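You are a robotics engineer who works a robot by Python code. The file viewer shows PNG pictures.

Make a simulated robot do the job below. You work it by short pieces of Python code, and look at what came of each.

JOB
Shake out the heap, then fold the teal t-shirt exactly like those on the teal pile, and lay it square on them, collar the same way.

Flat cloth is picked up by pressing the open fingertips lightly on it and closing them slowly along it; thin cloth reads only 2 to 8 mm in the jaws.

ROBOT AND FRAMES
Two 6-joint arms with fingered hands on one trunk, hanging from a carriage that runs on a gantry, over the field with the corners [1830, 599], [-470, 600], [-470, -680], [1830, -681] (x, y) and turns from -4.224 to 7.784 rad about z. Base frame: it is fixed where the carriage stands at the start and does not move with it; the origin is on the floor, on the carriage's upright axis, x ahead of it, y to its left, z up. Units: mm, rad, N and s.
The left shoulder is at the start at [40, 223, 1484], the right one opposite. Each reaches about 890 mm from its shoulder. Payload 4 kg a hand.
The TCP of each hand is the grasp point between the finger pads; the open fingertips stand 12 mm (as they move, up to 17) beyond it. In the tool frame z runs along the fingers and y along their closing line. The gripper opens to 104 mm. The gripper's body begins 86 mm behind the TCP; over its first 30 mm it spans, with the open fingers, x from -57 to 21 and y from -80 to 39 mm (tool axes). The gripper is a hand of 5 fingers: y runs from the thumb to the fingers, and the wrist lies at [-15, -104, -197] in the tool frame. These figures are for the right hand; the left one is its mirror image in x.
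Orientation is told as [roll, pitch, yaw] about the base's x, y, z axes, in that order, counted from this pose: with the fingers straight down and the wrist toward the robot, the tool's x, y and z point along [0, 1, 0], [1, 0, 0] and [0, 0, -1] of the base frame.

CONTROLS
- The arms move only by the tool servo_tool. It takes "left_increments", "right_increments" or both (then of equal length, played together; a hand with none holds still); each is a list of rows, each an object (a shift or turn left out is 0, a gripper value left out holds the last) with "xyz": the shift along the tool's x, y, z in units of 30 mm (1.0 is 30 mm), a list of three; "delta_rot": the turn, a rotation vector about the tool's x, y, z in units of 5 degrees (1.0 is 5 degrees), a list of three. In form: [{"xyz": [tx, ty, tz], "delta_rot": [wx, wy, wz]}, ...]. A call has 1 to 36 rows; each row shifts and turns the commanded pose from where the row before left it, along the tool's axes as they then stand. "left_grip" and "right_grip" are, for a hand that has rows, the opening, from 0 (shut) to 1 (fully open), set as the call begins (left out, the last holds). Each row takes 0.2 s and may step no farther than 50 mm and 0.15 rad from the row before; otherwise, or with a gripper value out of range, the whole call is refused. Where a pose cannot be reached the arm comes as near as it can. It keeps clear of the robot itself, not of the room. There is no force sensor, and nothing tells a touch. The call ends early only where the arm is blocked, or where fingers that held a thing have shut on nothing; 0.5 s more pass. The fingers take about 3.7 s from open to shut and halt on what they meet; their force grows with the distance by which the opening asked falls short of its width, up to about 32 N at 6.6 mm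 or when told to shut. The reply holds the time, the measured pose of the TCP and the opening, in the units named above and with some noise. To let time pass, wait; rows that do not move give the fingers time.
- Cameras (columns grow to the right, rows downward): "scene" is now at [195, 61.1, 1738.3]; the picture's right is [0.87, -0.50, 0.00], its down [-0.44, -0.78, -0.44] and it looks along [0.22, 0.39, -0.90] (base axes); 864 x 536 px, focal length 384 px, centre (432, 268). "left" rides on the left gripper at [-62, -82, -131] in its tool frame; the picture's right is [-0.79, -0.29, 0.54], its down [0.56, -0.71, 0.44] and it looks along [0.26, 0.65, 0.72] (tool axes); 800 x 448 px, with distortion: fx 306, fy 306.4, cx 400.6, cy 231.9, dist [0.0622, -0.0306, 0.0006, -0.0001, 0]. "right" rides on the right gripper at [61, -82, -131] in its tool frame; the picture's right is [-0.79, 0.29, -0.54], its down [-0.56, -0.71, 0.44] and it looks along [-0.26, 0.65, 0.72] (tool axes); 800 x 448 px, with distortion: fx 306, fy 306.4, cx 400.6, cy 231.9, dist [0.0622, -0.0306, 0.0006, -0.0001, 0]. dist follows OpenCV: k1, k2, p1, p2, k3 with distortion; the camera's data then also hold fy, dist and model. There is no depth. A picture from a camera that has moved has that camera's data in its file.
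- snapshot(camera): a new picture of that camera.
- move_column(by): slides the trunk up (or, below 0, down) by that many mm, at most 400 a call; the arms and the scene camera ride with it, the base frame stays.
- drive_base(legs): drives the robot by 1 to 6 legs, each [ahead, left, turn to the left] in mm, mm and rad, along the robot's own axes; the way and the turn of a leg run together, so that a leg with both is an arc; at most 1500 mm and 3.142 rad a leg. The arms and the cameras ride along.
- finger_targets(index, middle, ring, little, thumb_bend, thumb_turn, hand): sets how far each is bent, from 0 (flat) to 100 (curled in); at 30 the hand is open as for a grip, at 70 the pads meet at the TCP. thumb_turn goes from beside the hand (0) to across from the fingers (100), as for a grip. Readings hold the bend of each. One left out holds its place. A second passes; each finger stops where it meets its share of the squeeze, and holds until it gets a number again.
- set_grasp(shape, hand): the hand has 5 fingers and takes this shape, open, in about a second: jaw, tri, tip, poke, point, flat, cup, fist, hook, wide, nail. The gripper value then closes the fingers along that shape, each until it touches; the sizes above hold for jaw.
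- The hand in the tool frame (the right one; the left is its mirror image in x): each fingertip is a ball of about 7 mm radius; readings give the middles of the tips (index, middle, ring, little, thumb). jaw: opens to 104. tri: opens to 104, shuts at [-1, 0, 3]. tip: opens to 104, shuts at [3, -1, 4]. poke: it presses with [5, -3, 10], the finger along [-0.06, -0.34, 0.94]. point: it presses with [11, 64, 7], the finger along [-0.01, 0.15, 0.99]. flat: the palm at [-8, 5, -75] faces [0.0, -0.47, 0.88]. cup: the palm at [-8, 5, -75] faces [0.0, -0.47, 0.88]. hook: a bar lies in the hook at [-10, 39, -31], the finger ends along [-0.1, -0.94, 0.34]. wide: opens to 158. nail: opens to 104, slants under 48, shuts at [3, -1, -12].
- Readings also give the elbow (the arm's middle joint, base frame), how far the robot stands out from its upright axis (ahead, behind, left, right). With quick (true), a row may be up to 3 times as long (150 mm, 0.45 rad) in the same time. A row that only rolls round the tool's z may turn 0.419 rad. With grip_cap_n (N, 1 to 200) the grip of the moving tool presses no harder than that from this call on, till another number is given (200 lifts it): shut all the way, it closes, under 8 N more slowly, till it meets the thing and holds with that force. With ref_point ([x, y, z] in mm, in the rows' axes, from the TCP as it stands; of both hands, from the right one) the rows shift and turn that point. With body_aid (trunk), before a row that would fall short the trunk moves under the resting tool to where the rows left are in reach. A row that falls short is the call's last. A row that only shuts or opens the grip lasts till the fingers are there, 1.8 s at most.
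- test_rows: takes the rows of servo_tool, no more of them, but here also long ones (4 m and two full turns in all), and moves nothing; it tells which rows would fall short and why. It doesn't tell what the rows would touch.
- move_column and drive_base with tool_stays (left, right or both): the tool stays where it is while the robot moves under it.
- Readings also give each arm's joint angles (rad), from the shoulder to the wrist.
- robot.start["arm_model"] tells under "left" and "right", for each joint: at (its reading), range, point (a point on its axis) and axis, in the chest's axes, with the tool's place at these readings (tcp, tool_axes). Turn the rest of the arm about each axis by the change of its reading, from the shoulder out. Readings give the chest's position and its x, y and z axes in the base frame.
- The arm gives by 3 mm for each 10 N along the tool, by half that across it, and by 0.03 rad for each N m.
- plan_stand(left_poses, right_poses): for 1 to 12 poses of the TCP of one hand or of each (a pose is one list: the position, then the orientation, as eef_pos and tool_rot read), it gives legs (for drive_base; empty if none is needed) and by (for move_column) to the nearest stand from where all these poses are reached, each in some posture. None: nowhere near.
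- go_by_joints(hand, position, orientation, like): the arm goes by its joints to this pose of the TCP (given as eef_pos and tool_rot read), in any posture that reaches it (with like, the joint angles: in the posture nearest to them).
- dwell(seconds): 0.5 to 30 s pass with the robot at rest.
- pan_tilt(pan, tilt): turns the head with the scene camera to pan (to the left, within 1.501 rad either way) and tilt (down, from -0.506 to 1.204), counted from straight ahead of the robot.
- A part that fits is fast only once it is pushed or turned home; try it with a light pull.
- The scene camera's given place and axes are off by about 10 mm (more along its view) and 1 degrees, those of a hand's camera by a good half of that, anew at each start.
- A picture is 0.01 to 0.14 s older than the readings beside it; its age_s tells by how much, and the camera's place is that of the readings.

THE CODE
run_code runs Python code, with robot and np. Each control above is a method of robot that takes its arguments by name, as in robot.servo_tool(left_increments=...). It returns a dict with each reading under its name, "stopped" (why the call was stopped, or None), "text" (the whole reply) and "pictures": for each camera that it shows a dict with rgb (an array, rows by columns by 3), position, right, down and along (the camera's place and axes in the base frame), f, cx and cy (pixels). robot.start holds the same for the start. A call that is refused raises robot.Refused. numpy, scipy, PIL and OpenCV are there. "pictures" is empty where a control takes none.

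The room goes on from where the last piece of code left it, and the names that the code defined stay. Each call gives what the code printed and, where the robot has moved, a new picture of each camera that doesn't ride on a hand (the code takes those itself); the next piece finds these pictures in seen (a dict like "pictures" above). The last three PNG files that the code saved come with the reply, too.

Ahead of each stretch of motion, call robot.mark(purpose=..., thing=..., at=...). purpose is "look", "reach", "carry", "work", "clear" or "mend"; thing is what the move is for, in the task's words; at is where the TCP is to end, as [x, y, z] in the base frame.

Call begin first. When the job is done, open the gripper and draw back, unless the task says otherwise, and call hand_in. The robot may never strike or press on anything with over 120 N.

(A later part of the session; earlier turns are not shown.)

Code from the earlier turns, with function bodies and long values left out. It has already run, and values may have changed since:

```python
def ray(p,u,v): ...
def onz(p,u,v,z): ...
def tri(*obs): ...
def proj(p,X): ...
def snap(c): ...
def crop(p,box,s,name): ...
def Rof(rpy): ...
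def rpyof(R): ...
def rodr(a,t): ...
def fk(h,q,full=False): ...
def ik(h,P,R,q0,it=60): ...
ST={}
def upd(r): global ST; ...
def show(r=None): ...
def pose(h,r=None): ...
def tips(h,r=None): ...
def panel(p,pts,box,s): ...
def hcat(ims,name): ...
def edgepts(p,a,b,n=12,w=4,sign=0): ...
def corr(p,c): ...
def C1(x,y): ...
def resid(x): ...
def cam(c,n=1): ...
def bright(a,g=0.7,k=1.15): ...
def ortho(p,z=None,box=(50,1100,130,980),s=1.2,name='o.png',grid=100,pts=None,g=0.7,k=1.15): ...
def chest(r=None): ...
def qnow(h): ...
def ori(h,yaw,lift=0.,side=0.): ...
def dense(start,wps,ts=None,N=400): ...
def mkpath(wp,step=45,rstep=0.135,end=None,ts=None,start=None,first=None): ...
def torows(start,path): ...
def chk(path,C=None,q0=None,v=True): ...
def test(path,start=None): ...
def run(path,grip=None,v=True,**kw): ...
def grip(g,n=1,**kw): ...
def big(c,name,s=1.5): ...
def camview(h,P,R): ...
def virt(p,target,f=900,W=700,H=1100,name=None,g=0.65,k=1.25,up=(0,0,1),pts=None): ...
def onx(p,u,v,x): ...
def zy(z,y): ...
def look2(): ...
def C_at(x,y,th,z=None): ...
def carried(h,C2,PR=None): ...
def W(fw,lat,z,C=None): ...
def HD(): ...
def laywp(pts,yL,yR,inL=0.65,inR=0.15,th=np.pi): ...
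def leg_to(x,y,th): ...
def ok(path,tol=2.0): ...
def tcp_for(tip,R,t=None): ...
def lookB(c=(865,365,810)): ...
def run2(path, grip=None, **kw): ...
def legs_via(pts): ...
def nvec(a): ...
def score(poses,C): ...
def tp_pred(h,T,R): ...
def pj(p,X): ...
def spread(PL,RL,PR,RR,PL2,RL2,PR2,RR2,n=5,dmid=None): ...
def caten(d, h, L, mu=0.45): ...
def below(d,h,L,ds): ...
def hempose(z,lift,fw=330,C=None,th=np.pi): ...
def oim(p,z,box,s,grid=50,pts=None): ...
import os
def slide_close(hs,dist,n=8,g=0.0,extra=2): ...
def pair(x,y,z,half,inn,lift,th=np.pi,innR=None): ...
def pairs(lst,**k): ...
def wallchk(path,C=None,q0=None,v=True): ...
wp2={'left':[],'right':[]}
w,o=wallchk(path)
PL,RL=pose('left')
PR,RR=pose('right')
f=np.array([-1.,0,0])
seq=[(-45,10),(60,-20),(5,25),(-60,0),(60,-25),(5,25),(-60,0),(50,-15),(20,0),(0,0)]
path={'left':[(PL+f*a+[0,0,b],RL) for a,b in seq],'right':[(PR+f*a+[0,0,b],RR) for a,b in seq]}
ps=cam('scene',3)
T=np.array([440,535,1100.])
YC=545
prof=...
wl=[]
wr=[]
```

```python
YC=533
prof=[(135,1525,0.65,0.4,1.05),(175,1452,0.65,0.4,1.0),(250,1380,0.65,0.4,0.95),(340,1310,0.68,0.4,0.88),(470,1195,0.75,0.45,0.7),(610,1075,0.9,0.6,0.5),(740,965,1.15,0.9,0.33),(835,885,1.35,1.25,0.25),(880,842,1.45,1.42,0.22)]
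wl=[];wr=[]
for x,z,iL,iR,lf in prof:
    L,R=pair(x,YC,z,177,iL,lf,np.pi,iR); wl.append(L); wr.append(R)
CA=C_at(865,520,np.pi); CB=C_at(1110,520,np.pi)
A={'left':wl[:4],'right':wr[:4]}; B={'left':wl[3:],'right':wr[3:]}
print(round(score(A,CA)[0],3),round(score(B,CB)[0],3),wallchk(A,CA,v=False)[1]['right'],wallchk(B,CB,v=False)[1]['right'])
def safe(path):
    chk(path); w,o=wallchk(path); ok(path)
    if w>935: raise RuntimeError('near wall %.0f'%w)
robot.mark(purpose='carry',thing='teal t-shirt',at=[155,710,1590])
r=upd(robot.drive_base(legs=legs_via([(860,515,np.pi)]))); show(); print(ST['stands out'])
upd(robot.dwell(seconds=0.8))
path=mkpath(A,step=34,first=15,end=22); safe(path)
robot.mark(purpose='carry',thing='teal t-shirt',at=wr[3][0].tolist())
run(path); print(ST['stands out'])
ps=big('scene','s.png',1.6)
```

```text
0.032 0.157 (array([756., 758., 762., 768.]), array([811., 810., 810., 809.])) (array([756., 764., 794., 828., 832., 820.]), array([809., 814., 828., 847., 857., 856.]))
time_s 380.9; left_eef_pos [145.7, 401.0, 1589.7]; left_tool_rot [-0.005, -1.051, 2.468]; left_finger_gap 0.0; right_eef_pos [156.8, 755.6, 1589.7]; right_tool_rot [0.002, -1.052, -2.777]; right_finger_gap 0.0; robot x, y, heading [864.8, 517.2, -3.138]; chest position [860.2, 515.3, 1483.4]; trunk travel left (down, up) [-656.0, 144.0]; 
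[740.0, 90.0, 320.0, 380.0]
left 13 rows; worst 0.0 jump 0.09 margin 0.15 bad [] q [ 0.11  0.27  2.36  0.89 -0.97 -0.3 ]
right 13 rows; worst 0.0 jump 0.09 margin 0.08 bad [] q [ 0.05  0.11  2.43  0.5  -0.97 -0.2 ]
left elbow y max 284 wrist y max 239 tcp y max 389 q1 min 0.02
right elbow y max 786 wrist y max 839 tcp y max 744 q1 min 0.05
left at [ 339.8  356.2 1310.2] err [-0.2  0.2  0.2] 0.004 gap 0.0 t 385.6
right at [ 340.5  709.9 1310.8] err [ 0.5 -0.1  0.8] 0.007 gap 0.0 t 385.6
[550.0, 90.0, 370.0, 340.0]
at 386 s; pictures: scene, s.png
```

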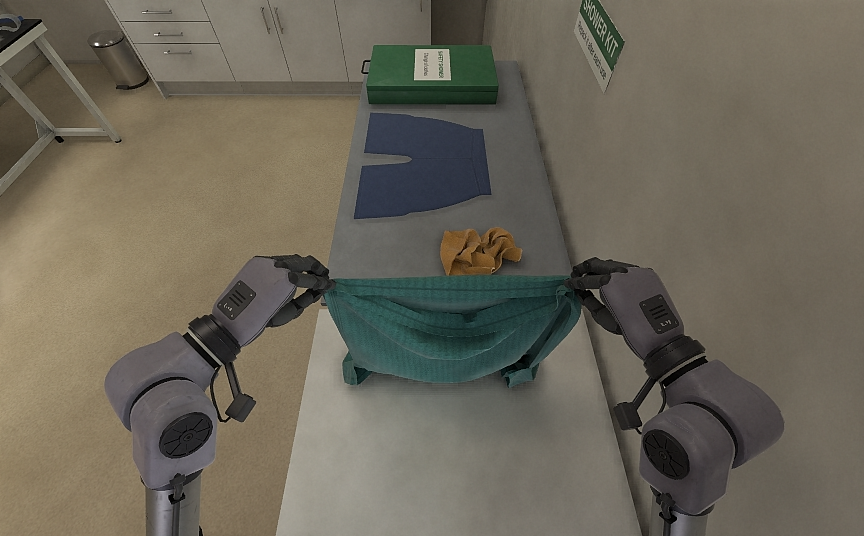

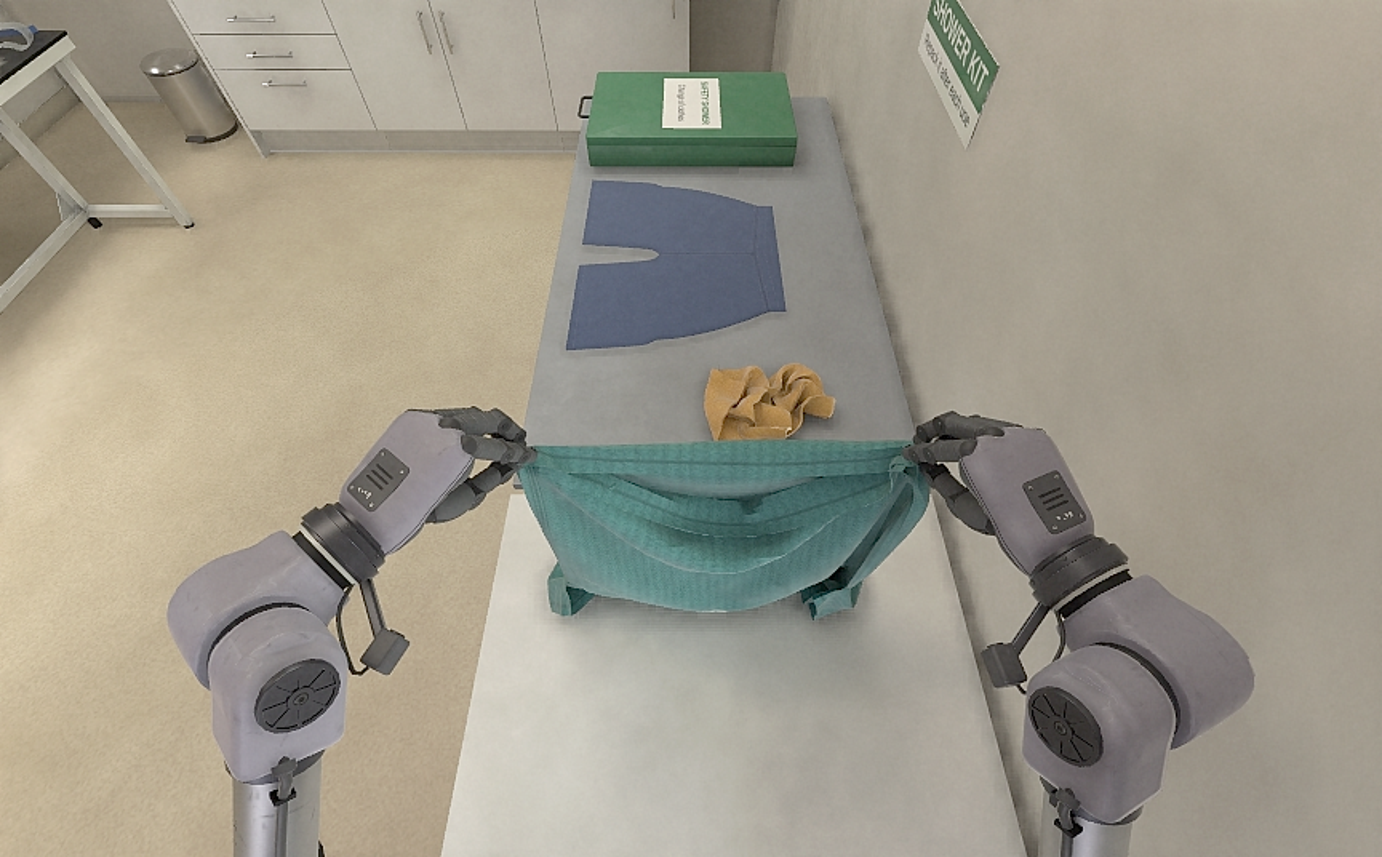

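```python
robot.mark(purpose='carry',thing='teal t-shirt',at=wr[-1][0].tolist())
r=upd(robot.drive_base(legs=legs_via([(1105,518,np.pi)]),tool_stays='both')); show(); print(r.get('stopped'))
path=mkpath({'left':wl[4:],'right':wr[4:]},step=42,first=18,end=15); safe(path)
run(path); print(ST['stands out'])
upd(robot.pan_tilt(pan=0,tilt=1.2))
ps=cam('scene',2); pl=cam('left',1); pr=cam('right',1)
ortho(ps,z=803,box=(50,1100,130,980),s=1.2,name='o.png')
a=virt(pl,pose('left')[0]+[0,0,-20],f=450,W=700,H=600,g=0.7); b=virt(pr,pose('right')[0]+[0,0,-20],f=450,W=700,H=600,g=0.7); hcat([a['im'],b['im']],'hh.png')
```

```text
time_s 391.2; left_eef_pos [334.0, 361.2, 1309.7]; left_tool_rot [-0.004, -0.883, 2.456]; left_finger_gap 0.0; right_eef_pos [337.0, 714.3, 1310.1]; right_tool_rot [0.005, -0.883, -2.749]; right_finger_gap 0.0; robot x, y, heading [1100.6, 515.0, 3.13]; chest position [1100.3, 517.3, 1483.4]; trunk travel left (down, up) [-656.0, 144.0]; 
None
left 19 rows; worst 0.0 jump 0.11 margin 0.51 bad [] q [-0.41  0.15  1.75  1.03 -1.3  -1.65]
right 19 rows; worst 0.0 jump 0.15 margin 0.44 bad [] q [-0.41  0.23  1.73  1.12 -1.27 -1.65]
left elbow y max 253 wrist y max 210 tcp y max 360 q1 min 0.13
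right elbow y max 836 wrist y max 857 tcp y max 713 q1 min 0.05
left at [880.1 356.6 841.5] err [ 0.1  0.6 -0.5] 0.005 gap 0.0 t 395.7
right at [879.9 709.3 841.9] err [-0.1 -0.7 -0.1] 0.004 gap 0.0 t 395.7
[280.0, 130.0, 360.0, 390.0]
at 397 s; pictures: scene, o.png, hh.png
```

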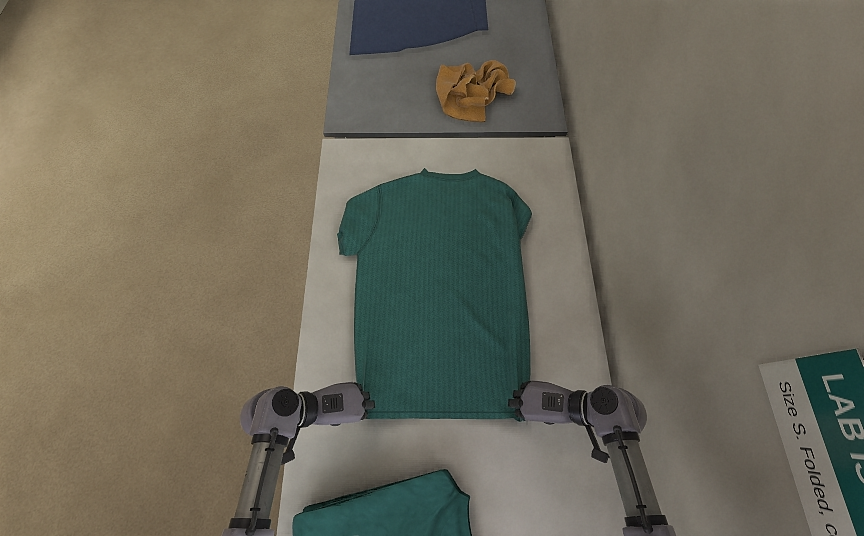

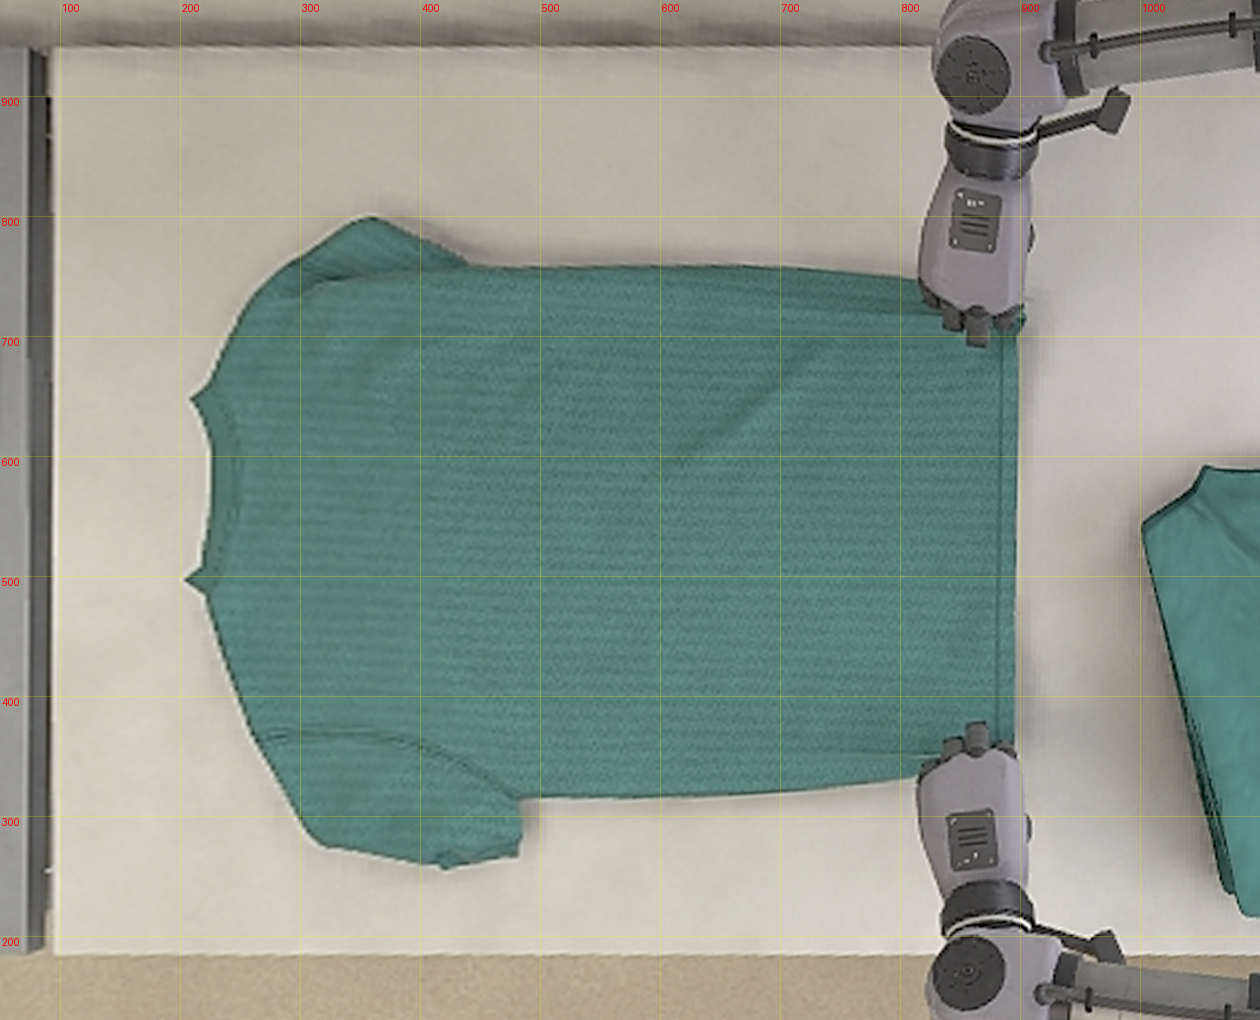

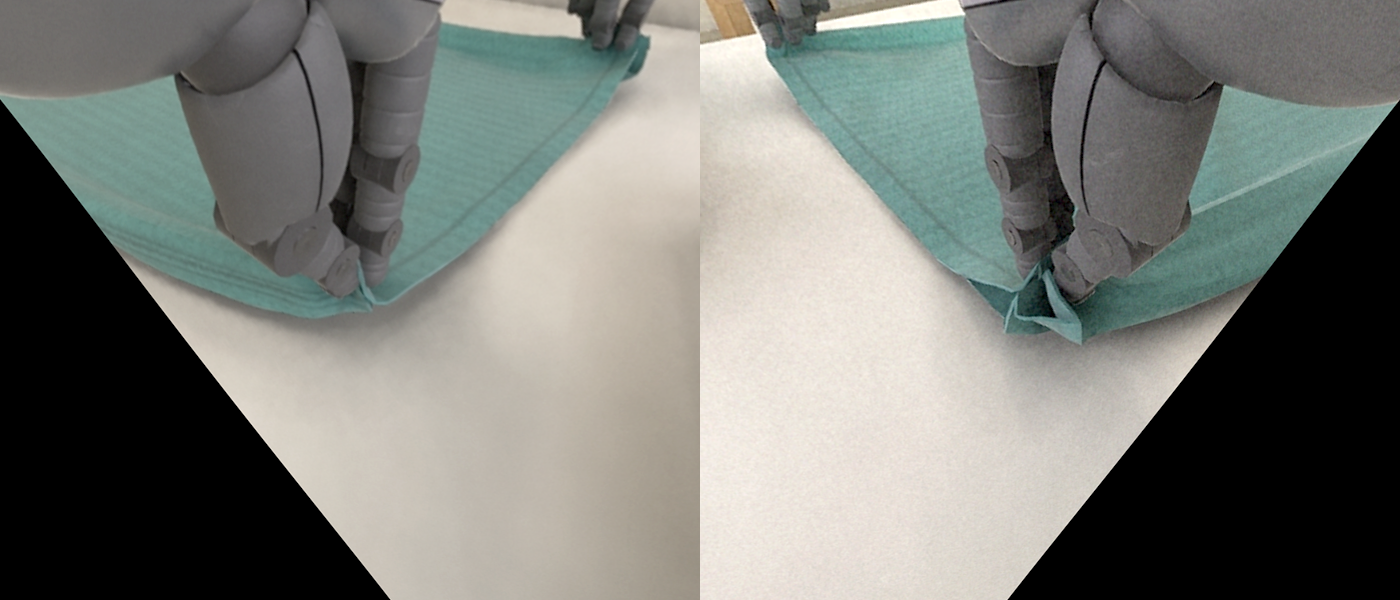

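```python
PL,RL=pose('left'); PR,RR=pose('right')
L,R=pair(884,535,813.3,177,1.52,0.2,np.pi,1.5)
path=mkpath({'left':[L],'right':[R]},step=12,end=5); safe(path)
robot.mark(purpose='work',thing='teal t-shirt',at=R[0].tolist())
run(path); print(tips('left')[[0,4]],tips('right')[[0,4]])
PL,RL=pose('left'); PR,RR=pose('right'); n=11
path={'left':[(PL+np.array([0,-10,5.5])*(i+1)/n,RL) for i in range(n)],'right':[(PR+np.array([0,10,5.5])*(i+1)/n,RR) for i in range(n)]}
wallchk(path)
run2(path,grip={'left':0.6,'right':0.6}); print(tips('left')[[0,4]],tips('right')[[0,4]],ST['stands out'])
ps=cam('scene',2); pl=cam('left',1); pr=cam('right',1)
ortho(ps,z=803,box=(50,1100,130,980),s=1.2,name='o.png')
a=virt(pl,pose('left')[0]+[0,0,-10],f=450,W=700,H=600,g=0.7); b=virt(pr,pose('right')[0]+[0,0,-10],f=450,W=700,H=600,g=0.7); hcat([a['im'],b['im']],'hh.png')
```

```text
left 4 rows; worst 0.2 jump 0.04 margin 0.51 bad [] q [-0.35  0.11  1.62  0.99 -1.33 -1.76]
right 4 rows; worst 0.2 jump 0.04 margin 0.6 bad [] q [-0.35  0.2   1.6   1.08 -1.31 -1.77]
left elbow y max 255 wrist y max 216 tcp y max 358 q1 min 0.11
right elbow y max 816 wrist y max 855 tcp y max 712 q1 min 0.2
left at [883.  358.1 814.4] err [-1.   0.1  1.1] 0.009 gap 0.0 t 398.2
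right at [883.4 711.6 816.2] err [-0.6 -0.4  2.9] 0.007 gap 0.0 t 398.2
[[889.324 361.654 810.837]
 [881.071 353.746 811.3  ]] [[888.761 708.404 812.565]
 [880.3   720.863 811.741]]
left elbow y max 254 wrist y max 215 tcp y max 357 q1 min 0.11
right elbow y max 819 wrist y max 864 tcp y max 722 q1 min 0.2
left at [884.1 347.8 819.4] err [ 1.1 -0.3 -0.5] 0.003 gap 61.4 t 400.9
right at [883.7 723.3 820.1] err [ 0.3  1.7 -1.6] 0.011 gap 60.8 t 400.9
[[891.314 386.511 822.909]
 [886.366 311.188 808.532]] [[889.783 684.243 823.249]
 [886.03  760.88  810.393]] [280.0, 120.0, 370.0, 400.0]
at 401 s; pictures: scene, o.png, hh.png
```

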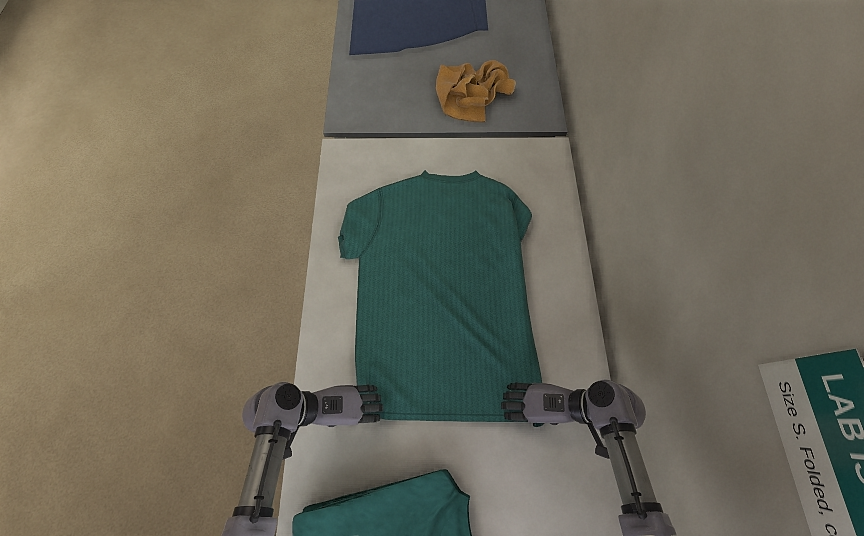

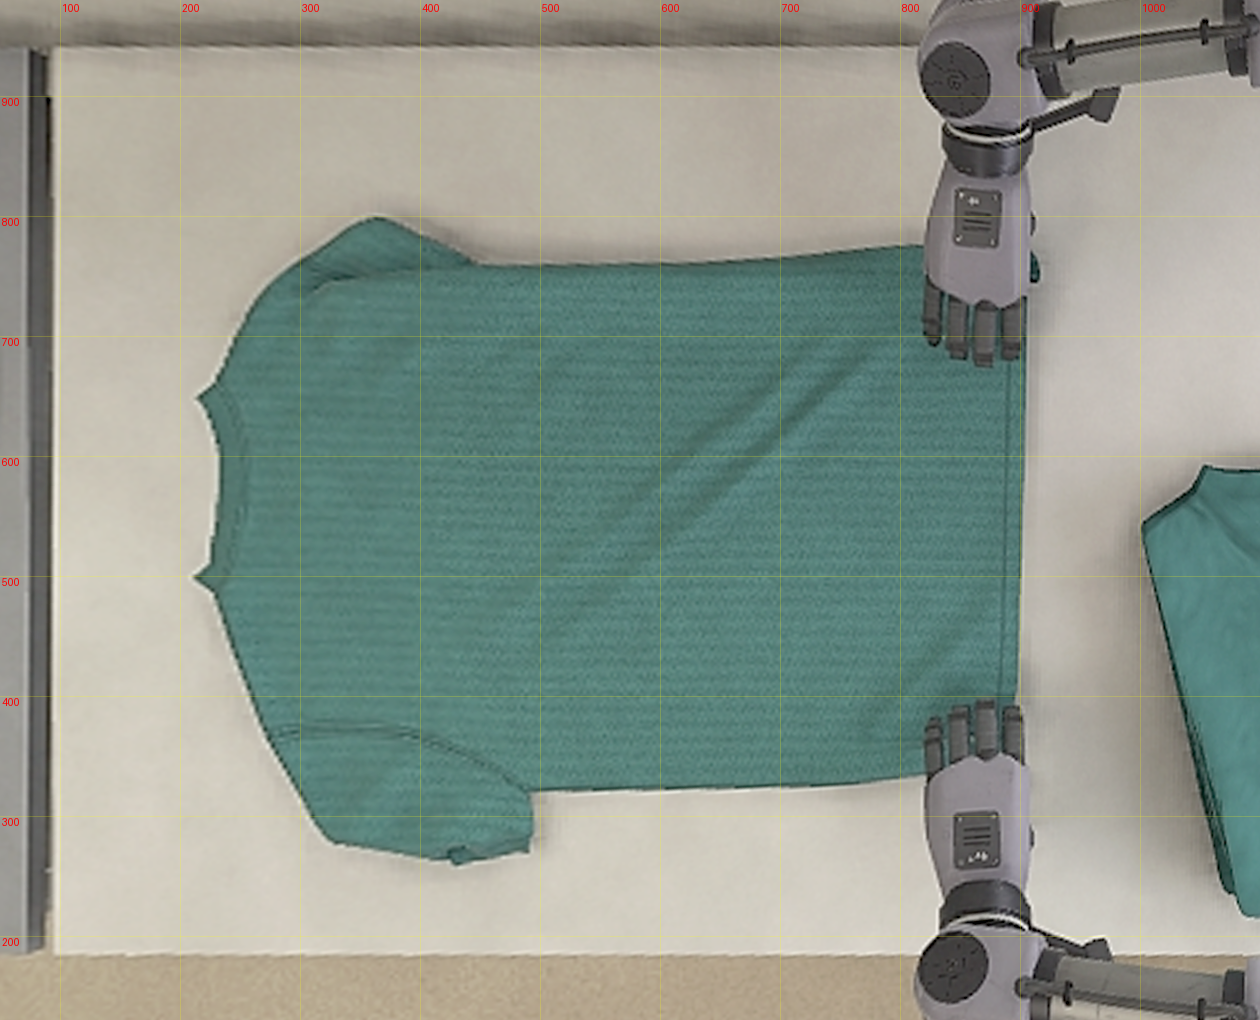

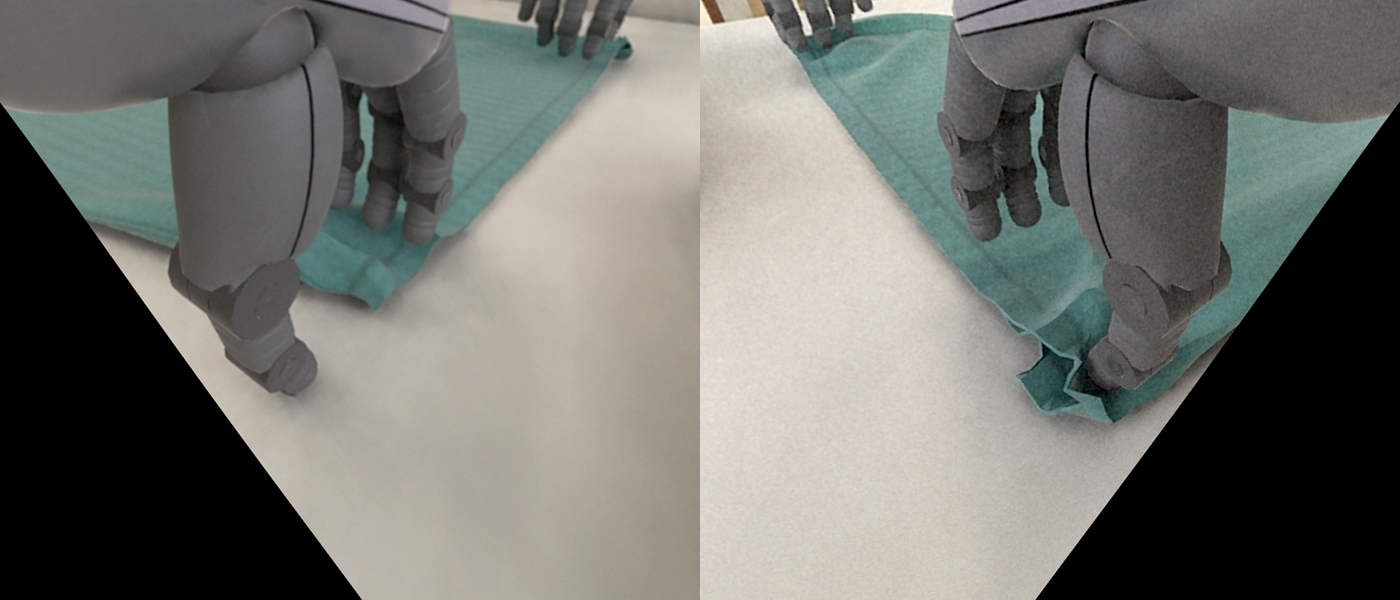

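```python
PL,RL=pose('left'); PR,RR=pose('right')
pL=(np.array([885,360,885.]),ori('left',np.pi-0.25,0.3)); pR=(np.array([888,755,885.]),ori('right',np.pi+0.15,0.3))
path=mkpath({'left':[(PL+[0,0,35],RL),pL],'right':[(PR+[0,0,35],RR),pR]},step=25,first=10,end=20); safe(path)
robot.mark(purpose='mend',thing='teal t-shirt',at=pR[0].tolist())
run2(path)
ps=cam('scene',3); pl=cam('left',2); pr=cam('right',2)
ortho(ps,z=803,box=(150,1050,220,860),s=1.5,name='o.png',grid=50)
a=virt(pl,[890,390,803],f=700,W=750,H=600,g=0.7); b=virt(pr,[895,735,803],f=700,W=750,H=600,g=0.7); hcat([a['im'],b['im']],'hh.png')
```

```text
left 13 rows; worst 0.0 jump 0.11 margin 0.19 bad [] q [-0.82 -0.21  2.    0.68 -0.37 -1.01]
right 13 rows; worst 0.1 jump 0.16 margin 0.32 bad [] q [-0.83 -0.    1.97  0.57 -0.24 -0.65]
left elbow y max 366 wrist y max 306 tcp y max 360 q1 min -0.21
right elbow y max 842 wrist y max 865 tcp y max 755 q1 min -0.0
left hand would fall short: row 13 (row 13: the arm would meet the robot's body; short by 2.0 mm and 0.087 rad; another posture of the arm reaches the last pose; with body_aid the robot looks for a place from which the rows are in reach)
left fingertips at the last pose, as now bent (base frame): [[851.0, 377.0, 892.0], [846.0, 359.0, 893.0], [843.0, 340.0, 895.0], [840.0, 318.0, 908.0], [920.0, 352.0, 871.0]]
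right fingertips at the last pose, as now bent (base frame): [[852.0, 740.0, 891.0], [
Traceback (most recent call last):
  File "code144", line 3, in <module>
    path=mkpath({'left':[(PL+[0,0,35],RL),pL],'right':[(PR+[0,0,35],RR),pR]},step=25,first=10,end=20); safe(path)
                                                                                                       ~~~~^^^^^^
  File "code141", line 10, in safe
    chk(path); w,o=wallchk(path); ok(path)
                                  ~~^^^^^^
  File "code70", line 5, in ok
    if 'every row is in reach' not in r['text']: print(r['text'][:500]);raise RuntimeError('not in reach')
                                                                        ^^^^^^^^^^^^^^^^^^^^^^^^^^^^^^^^^^
RuntimeError: not in reach
at 401 s; pictures: scene
```

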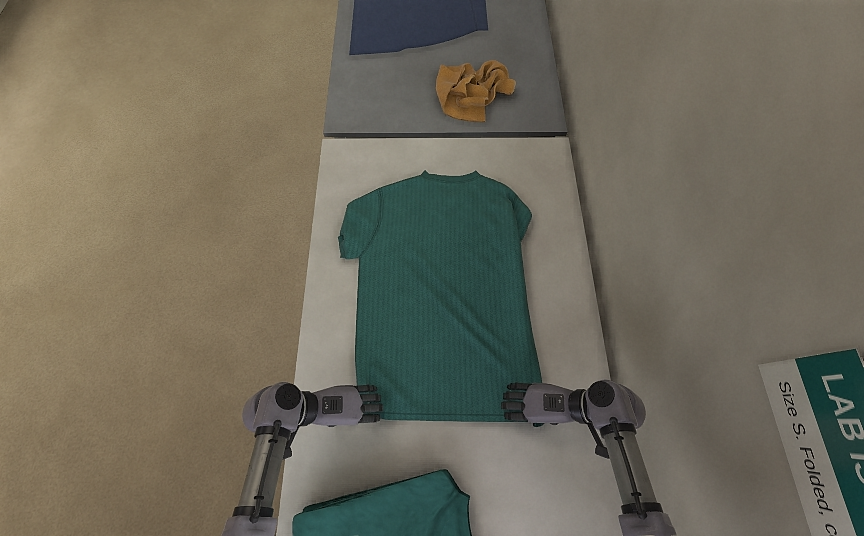

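```python
C=chest()
for iL in (0.5,0.65,0.8):
  for iR in (0.2,0.4):
    poses={'left':[([885,358,885],ori('left',np.pi-iL,0.2)),([866,362,811],ori('left',np.pi-iL,0.02)),([800,340,980],ori('left',np.pi-iL,0.3)),([870,340,830],ori('left',np.pi-iL,0.1))],
           'right':[([888,755,885],ori('right',np.pi+iR,0.2)),([872,755,811],ori('right',np.pi+iR,0.02)),([800,775,980],ori('right',np.pi+iR,0.3)),([870,775,830],ori('right',np.pi+iR,0.1))]}
    m,qs=score(poses,C); w,o=wallchk({h:[(np.array(p,float),r) for p,r in poses[h]] for h in poses},v=False)
    print(iL,iR,round(m,3),[ (q[1],q[2],q[4]) for q in qs['left']],[ (q[1],q[2],q[4]) for q in qs['right']],o['right'])
```

```text
0.5 0.2 -0.052 [(-0.12, 2.04, -0.64), (-0.17, 1.75, -0.65), (-0.04, 2.26, -0.82), (-0.08, 1.83, -0.62)] [(-0.0, 2.0, -0.39), (-0.03, 1.73, -0.48), (0.1, 2.21, -0.57), (0.04, 1.79, -0.42)] (array([739., 729., 774., 755.]), array([798., 791., 821., 814.]))
0.5 0.4 -0.052 [(-0.12, 2.04, -0.64), (-0.17, 1.75, -0.65), (-0.04, 2.26, -0.82), (-0.08, 1.83, -0.62)] [(0.13, 2.02, -0.48), (0.04, 1.75, -0.59), (0.28, 2.21, -0.6), (0.14, 1.81, -0.52)] (array([783., 754., 834., 786.]), array([824., 811., 850., 837.]))
0.65 0.2 -0.008 [(-0.04, 2.05, -0.74), (-0.13, 1.76, -0.75), (0.07, 2.25, -0.88), (-0.02, 1.84, -0.72)] [(-0.0, 2.0, -0.39), (-0.03, 1.73, -0.48), (0.1, 2.21, -0.57), (0.04, 1.79, -0.42)] (array([739., 729., 774., 755.]), array([798., 791., 821., 814.]))
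0.65 0.4 -0.008 [(-0.04, 2.05, -0.74), (-0.13, 1.76, -0.75), (0.07, 2.25, -0.88), (-0.02, 1.84, -0.72)] [(0.13, 2.02, -0.48), (0.04, 1.75, -0.59), (0.28, 2.21, -0.6), (0.14, 1.81, -0.52)] (array([783., 754., 834., 786.]), array([824., 811., 850., 837.]))
0.8 0.2 0.031 [(0.02, 2.04, -0.84), (-0.09, 1.75, -0.85), (0.18, 2.23, -0.95), (0.03, 1.83, -0.82)] [(-0.0, 2.0, -0.39), (-0.03, 1.73, -0.48), (0.1, 2.21, -0.57), (0.04, 1.79, -0.42)] (array([739., 729., 774., 755.]), array([798., 791., 821., 814.]))
0.8 0.4 0.031 [(0.02, 2.04, -0.84), (-0.09, 1.75, -0.85), (0.18, 2.23, -0.95), (0.03, 1.83, -0.82)] [(0.13, 2.02, -0.48), (0.04, 1.75, -0.59), (0.28, 2.21, -0.6), (0.14, 1.81, -0.52)] (array([783., 754., 834., 786.]), array([824., 811., 850., 837.]))
at 401 s; pictures: none, as the robot has not moved
```

```python
PL,RL=pose('left'); PR,RR=pose('right')
pL=(np.array([878,358,880.]),ori('left',np.pi-0.78,0.2)); pR=(np.array([885,755,880.]),ori('right',np.pi+0.35,0.2))
path=mkpath({'left':[(PL+[0,0,30],RL),pL],'right':[(PR+[0,0,30],RR),pR]},step=25,first=10,end=20); safe(path)
robot.mark(purpose='mend',thing='teal t-shirt',at=pR[0].tolist())
run2(path)
ps=cam('scene',3); pl=cam('left',2); pr=cam('right',2)
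ortho(ps,z=803,box=(150,1050,220,860),s=1.5,name='o.png',grid=50)
a=virt(pl,[885,385,803],f=700,W=750,H=600,g=0.7); b=virt(pr,[895,735,803],f=700,W=750,H=600,g=0.7); hcat([a['im'],b['im']],'hh.png')
```

```text
left 11 rows; worst 0.1 jump 0.07 margin 0.42 bad [] q [-0.68  0.01  2.02  0.8  -0.82 -1.16]
right 11 rows; worst 0.0 jump 0.14 margin 0.37 bad [] q [-0.78  0.09  2.    0.63 -0.46 -0.72]
left elbow y max 289 wrist y max 248 tcp y max 358 q1 min 0.01
right elbow y max 837 wrist y max 864 tcp y max 755 q1 min 0.09
left at [877.4 357.  880.4] err [-0.6 -1.   0.4] 0.005 gap 62.9 t 403.6
right at [884.6 754.4 879.2] err [-0.4 -0.6 -0.8] 0.011 gap 62.6 t 403.6
at 404 s; pictures: scene, o.png, hh.png
```

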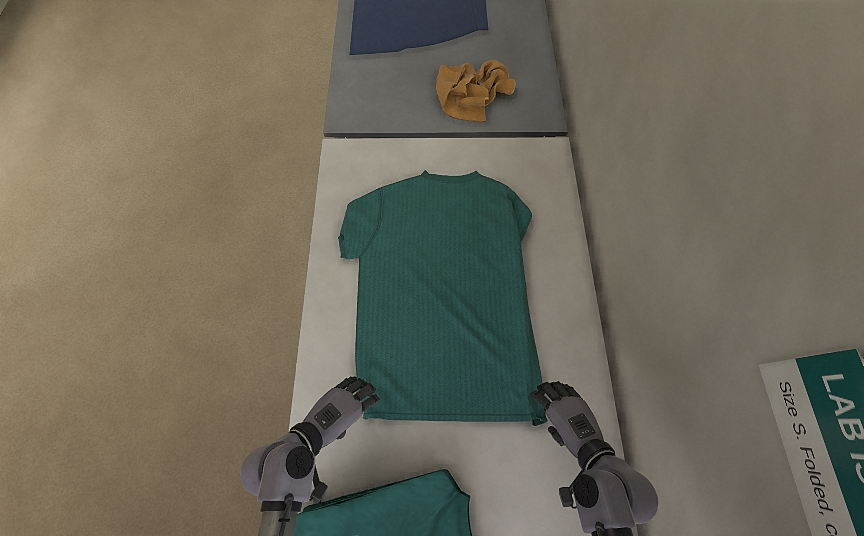

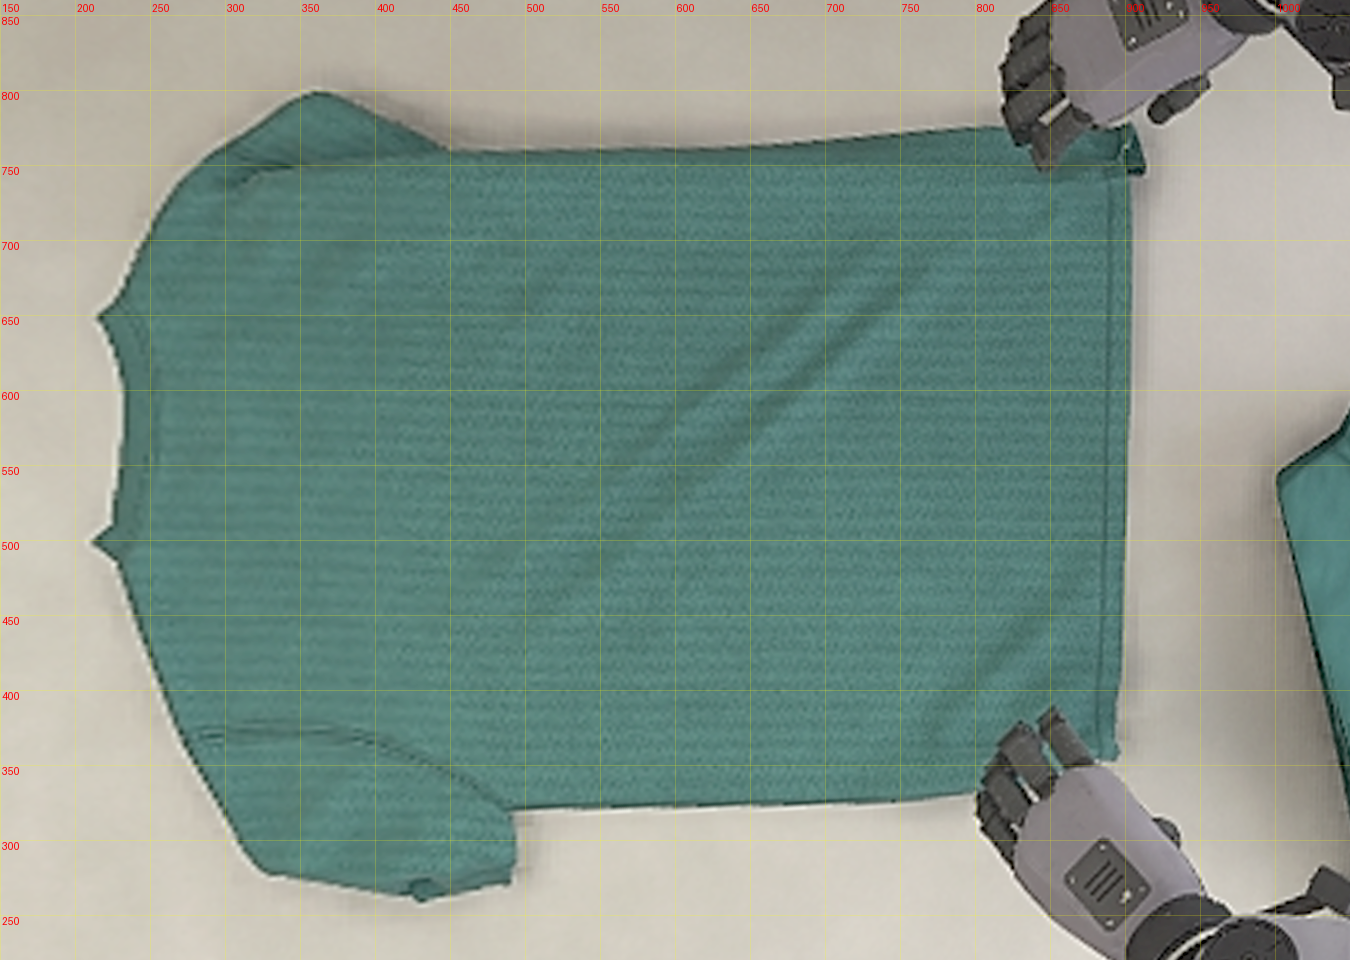

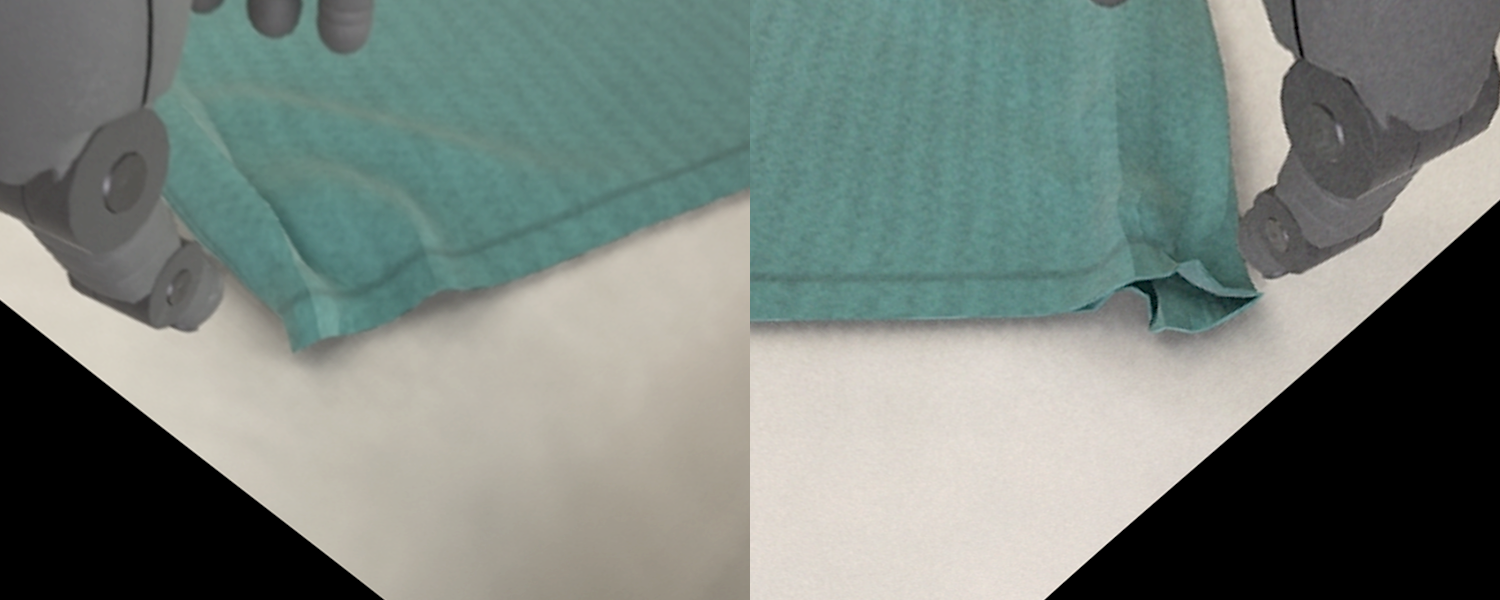

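```python
pl=cam('left',4); pr=cam('right',4)
a=oim(pl,803,(840,940,310,410),7,grid=10); b=oim(pr,802,(850,950,705,805),7,grid=10)
hcat([a,b],'hh.png'); os.remove('_t.png')
bb=virt(pr,[905,760,805],f=2200,W=1000,H=700,g=0.7,name='ww.png')
print(pr['position'],pl['position']); print(tips('right'),tips('left'))
```

```text
[1004.213  731.705  993.775] [996.177 329.401 991.079]
[[851.662 732.647 882.976]
 [845.12  750.482 882.574]
 [838.973 767.762 886.531]
 [834.122 789.547 898.049]
 [920.92  767.098 868.674]] [[856.272 390.237 883.837]
 [842.759 377.297 884.562]
 [830.994 363.062 887.408]
 [816.262 346.834 899.98 ]
 [903.681 330.477 870.234]]
at 404 s; pictures: hh.png, ww.png
```

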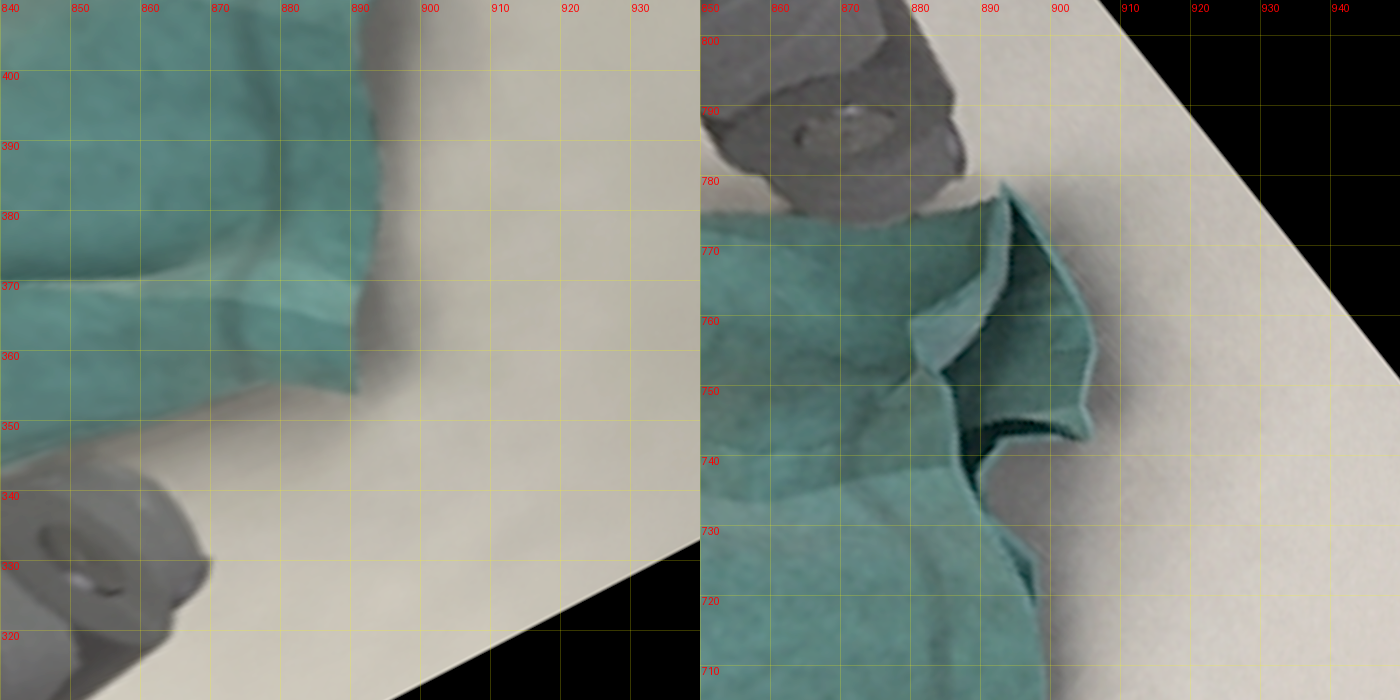

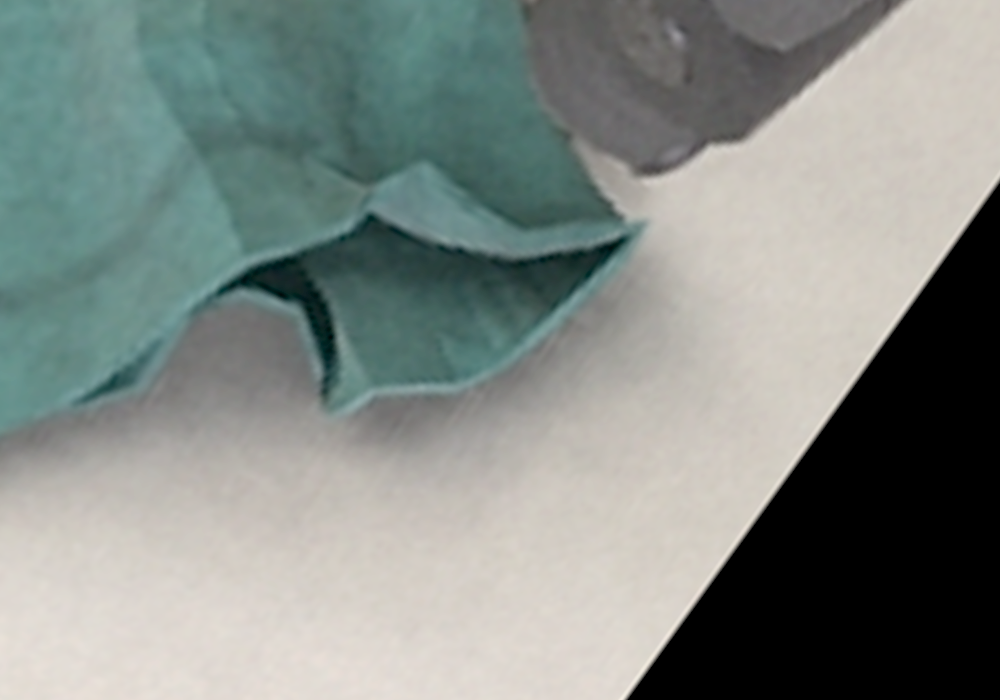

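```python
def thumb_at(h,X,R,i=4):
    t=np.array(ST[h+'_fingertips'][i]); return np.array(X,float)-R@t
RLt=ori('left',np.pi-0.8,0.25); RRt=ori('right',np.pi+0.3,0.38)
wpT={'left':[(thumb_at('left',[890,356,845],RLt),RLt),(thumb_at('left',[885,362,824],RLt),RLt),(thumb_at('left',[884,362,808.8],RLt),RLt)],
     'right':[(thumb_at('right',[924,760,835],RRt),RRt),(thumb_at('right',[912,758,818],RRt),RRt),(thumb_at('right',[902,757,807.8],RRt),RRt)]}
path=mkpath(wpT,step=18,end=5); safe(path)
end={'right':[(thumb_at('right',[905,812,808],RRt),RRt)]}; q=chk(path,v=False); chk(end,q0=q); wallchk(end,q0=q)
robot.mark(purpose='mend',thing='teal t-shirt',at=path['right'][-1][0].tolist())
run(path); print(tips('left')[[0,4]],tips('right')[[0,4]])
pl=cam('left',2); pr=cam('right',2)
a=virt(pl,[885,365,803],f=800,W=700,H=600,g=0.7); b=virt(pr,[900,755,803],f=800,W=700,H=600,g=0.7); hcat([a['im'],b['im']],'hh.png')
```

```text
left 6 rows; worst 0.2 jump 0.07 margin 0.36 bad [] q [-0.55 -0.03  1.75  0.93 -0.75 -1.39]
right 6 rows; worst 0.2 jump 0.36 margin 0.36 bad [] q [-0.68  0.18  1.74  1.52 -0.24 -1.5 ]
left elbow y max 308 wrist y max 271 tcp y max 389 q1 min -0.04
right elbow y max 804 wrist y max 818 tcp y max 753 q1 min 0.12
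right 1 rows; worst 0.1 jump 0.49 margin 0.48 bad [] q [-0.67  0.39  1.67  2.01 -0.22 -1.79]
right elbow y max 869 wrist y max 867 tcp y max 802 q1 min 0.39
left at [859.  389.3 822.7] err [0.2 0.6 1.7] 0.002 gap 62.0 t 405.3
right at [869.6 748.2 826.1] err [2.2 1.3 1.1] 0.009 gap 60.8 t 405.3
[[838.838 422.854 828.224]
 [884.205 362.592 810.498]] [[836.594 728.702 836.238]
 [901.432 757.928 809.893]]
at 405 s; pictures: scene, hh.png
```

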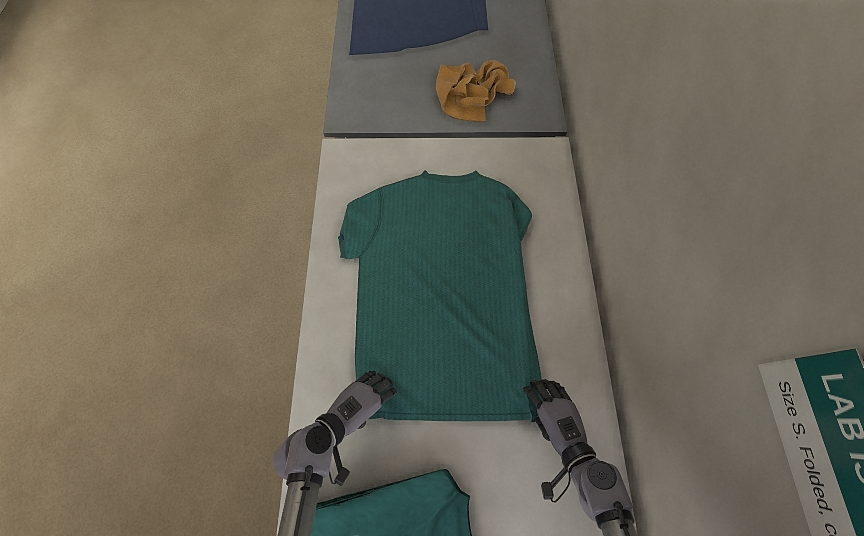

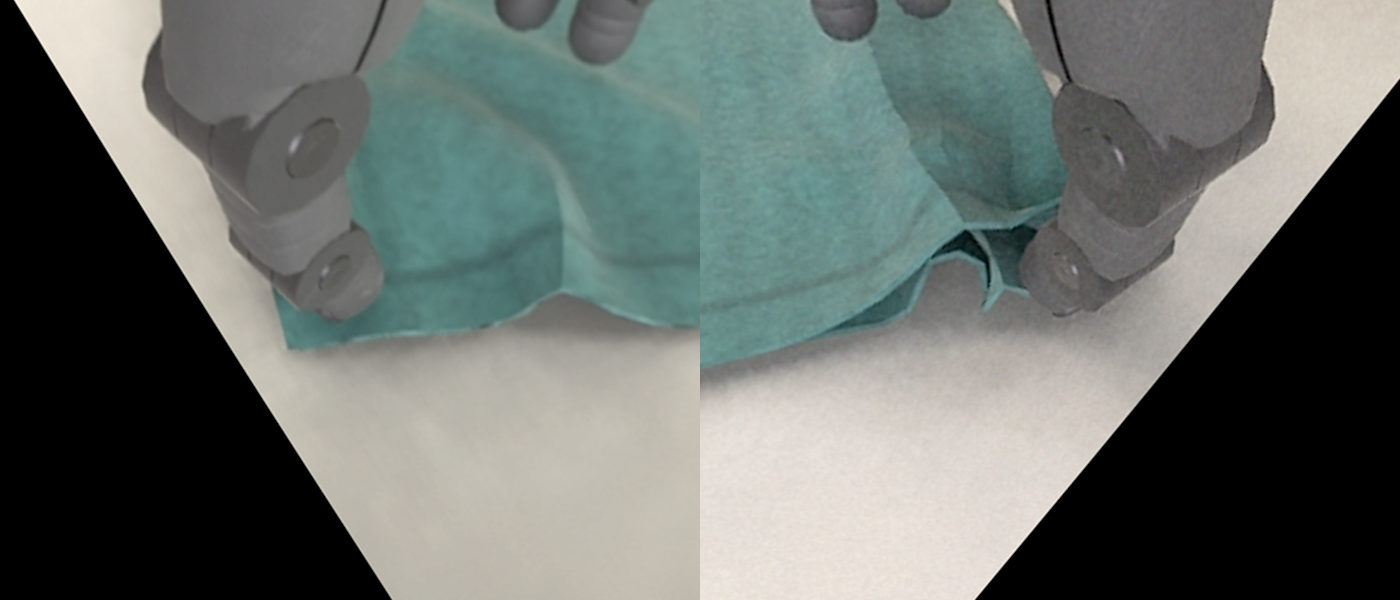

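```python
T0=tips('right')[4]; best=[]
for inn in (0.0,0.15,0.3):
  for lf in (0.28,0.38):
    for sd in (-0.25,-0.12,0,0.12):
        R=ori('right',np.pi+inn,lf,sd); P=thumb_at('right',T0+[2,52,0],R)
        pp={'right':[(P,R)]}; q=chk(pp,v=False); w,o=wallchk(pp,v=False)
        print(inn,lf,sd,q['right'].round(2),o['right'])
print(qnow('right'))
```

```text
0.0 0.28 -0.25 [-0.68 -0.01  1.66  0.49  0.02 -0.71] (array([736.]), array([792.]))
0.0 0.28 -0.12 [-0.67  0.03  1.65  0.28 -0.05 -0.35] (array([750.]), array([812.]))
0.0 0.28 0 [-0.67  0.06  1.62  0.21 -0.02 -0.15] (array([761.]), array([825.]))
0.0 0.28 0.12 [-0.68  0.16  1.69  0.77 -0.1  -0.51] (array([794.]), array([846.]))
0.0 0.38 -0.25 [-0.71  0.14  1.75  1.72  0.15 -1.8 ] (array([787.]), array([785.]))
0.0 0.38 -0.12 [-0.71  0.21  1.75  1.81  0.09 -1.71] (array([811.]), array([806.]))
0.0 0.38 0 [-0.71  0.24  1.73  1.68  0.03 -1.45] (array([820.]), array([825.]))
0.0 0.38 0.12 [-0.7   0.28  1.72  1.67 -0.02 -1.3 ] (array([835.]), array([843.]))
0.15 0.28 -0.25 [-0.67  0.    1.6   0.11  0.02 -0.4 ] (array([740.]), array([804.]))
0.15 0.28 -0.12 [-0.68  0.08  1.7   0.56 -0.1  -0.67] (array([766.]), array([822.]))
0.15 0.28 0 [-0.68  0.17  1.72  0.86 -0.16 -0.78] (array([796.]), array([843.]))
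0.15 0.28 0.12 [-0.67  0.26  1.72  1.16 -0.2  -0.89] (array([827.]), array([863.]))
0.15 0.38 -0.25 [-0.71  0.15  1.75  1.48  0.02 -1.62] (array([792.]), array([805.]))
0.15 0.38 -0.12 [-0.71  0.25  1.74  1.71 -0.03 -1.65] (array([823.]), array([826.]))
0.15 0.38 0 [-0.69  0.35  1.69  2.11 -0.09 -1.84] (array([858.]), array([845.]))
0.15 0.38 0.12 [-0.67  0.42  1.62  2.37 -0.19 -1.94] (array([880.]), array([864.]))
0.3 0.28 -0.25 [-0.69  0.1   1.73  0.83 -0.13 -1.11] (array([772.]), array([818.]))
0.3 0.28 -0.12 [-0.68  0.18  1.74  0.99 -0.2  -1.08] (array([800.]), array([840.]))
0.3 0.28 0 [-0.67  0.25  1.74  1.17 -0.26 -1.09] (array([826.]), array([860.]))
0.3 0.28 0.12 [-0.65  0.33  1.71  1.38 -0.31 -1.12] (array([851.]), array([880.]))
0.3 0.38 -0.25 [-0.7   0.33  1.69  2.28 -0.11 -2.33] (array([850.]), array([826.]))
0.3 0.38 -0.12 [-0.69  0.34  1.7   2.   -0.16 -1.93] (array([854.]), array([846.]))
0.3 0.38 0 [-0.68  0.38  1.68  1.99 -0.22 -1.78] (array([867.]), array([865.]))
0.3 0.38 0.12 [-0.65  0.42  1.63  2.07 -0.3  -1.71] (array([881.]), array([883.]))
[-0.682  0.171  1.747  1.468 -0.236 -1.456]
at 405 s; pictures: none, as the robot has not moved
```

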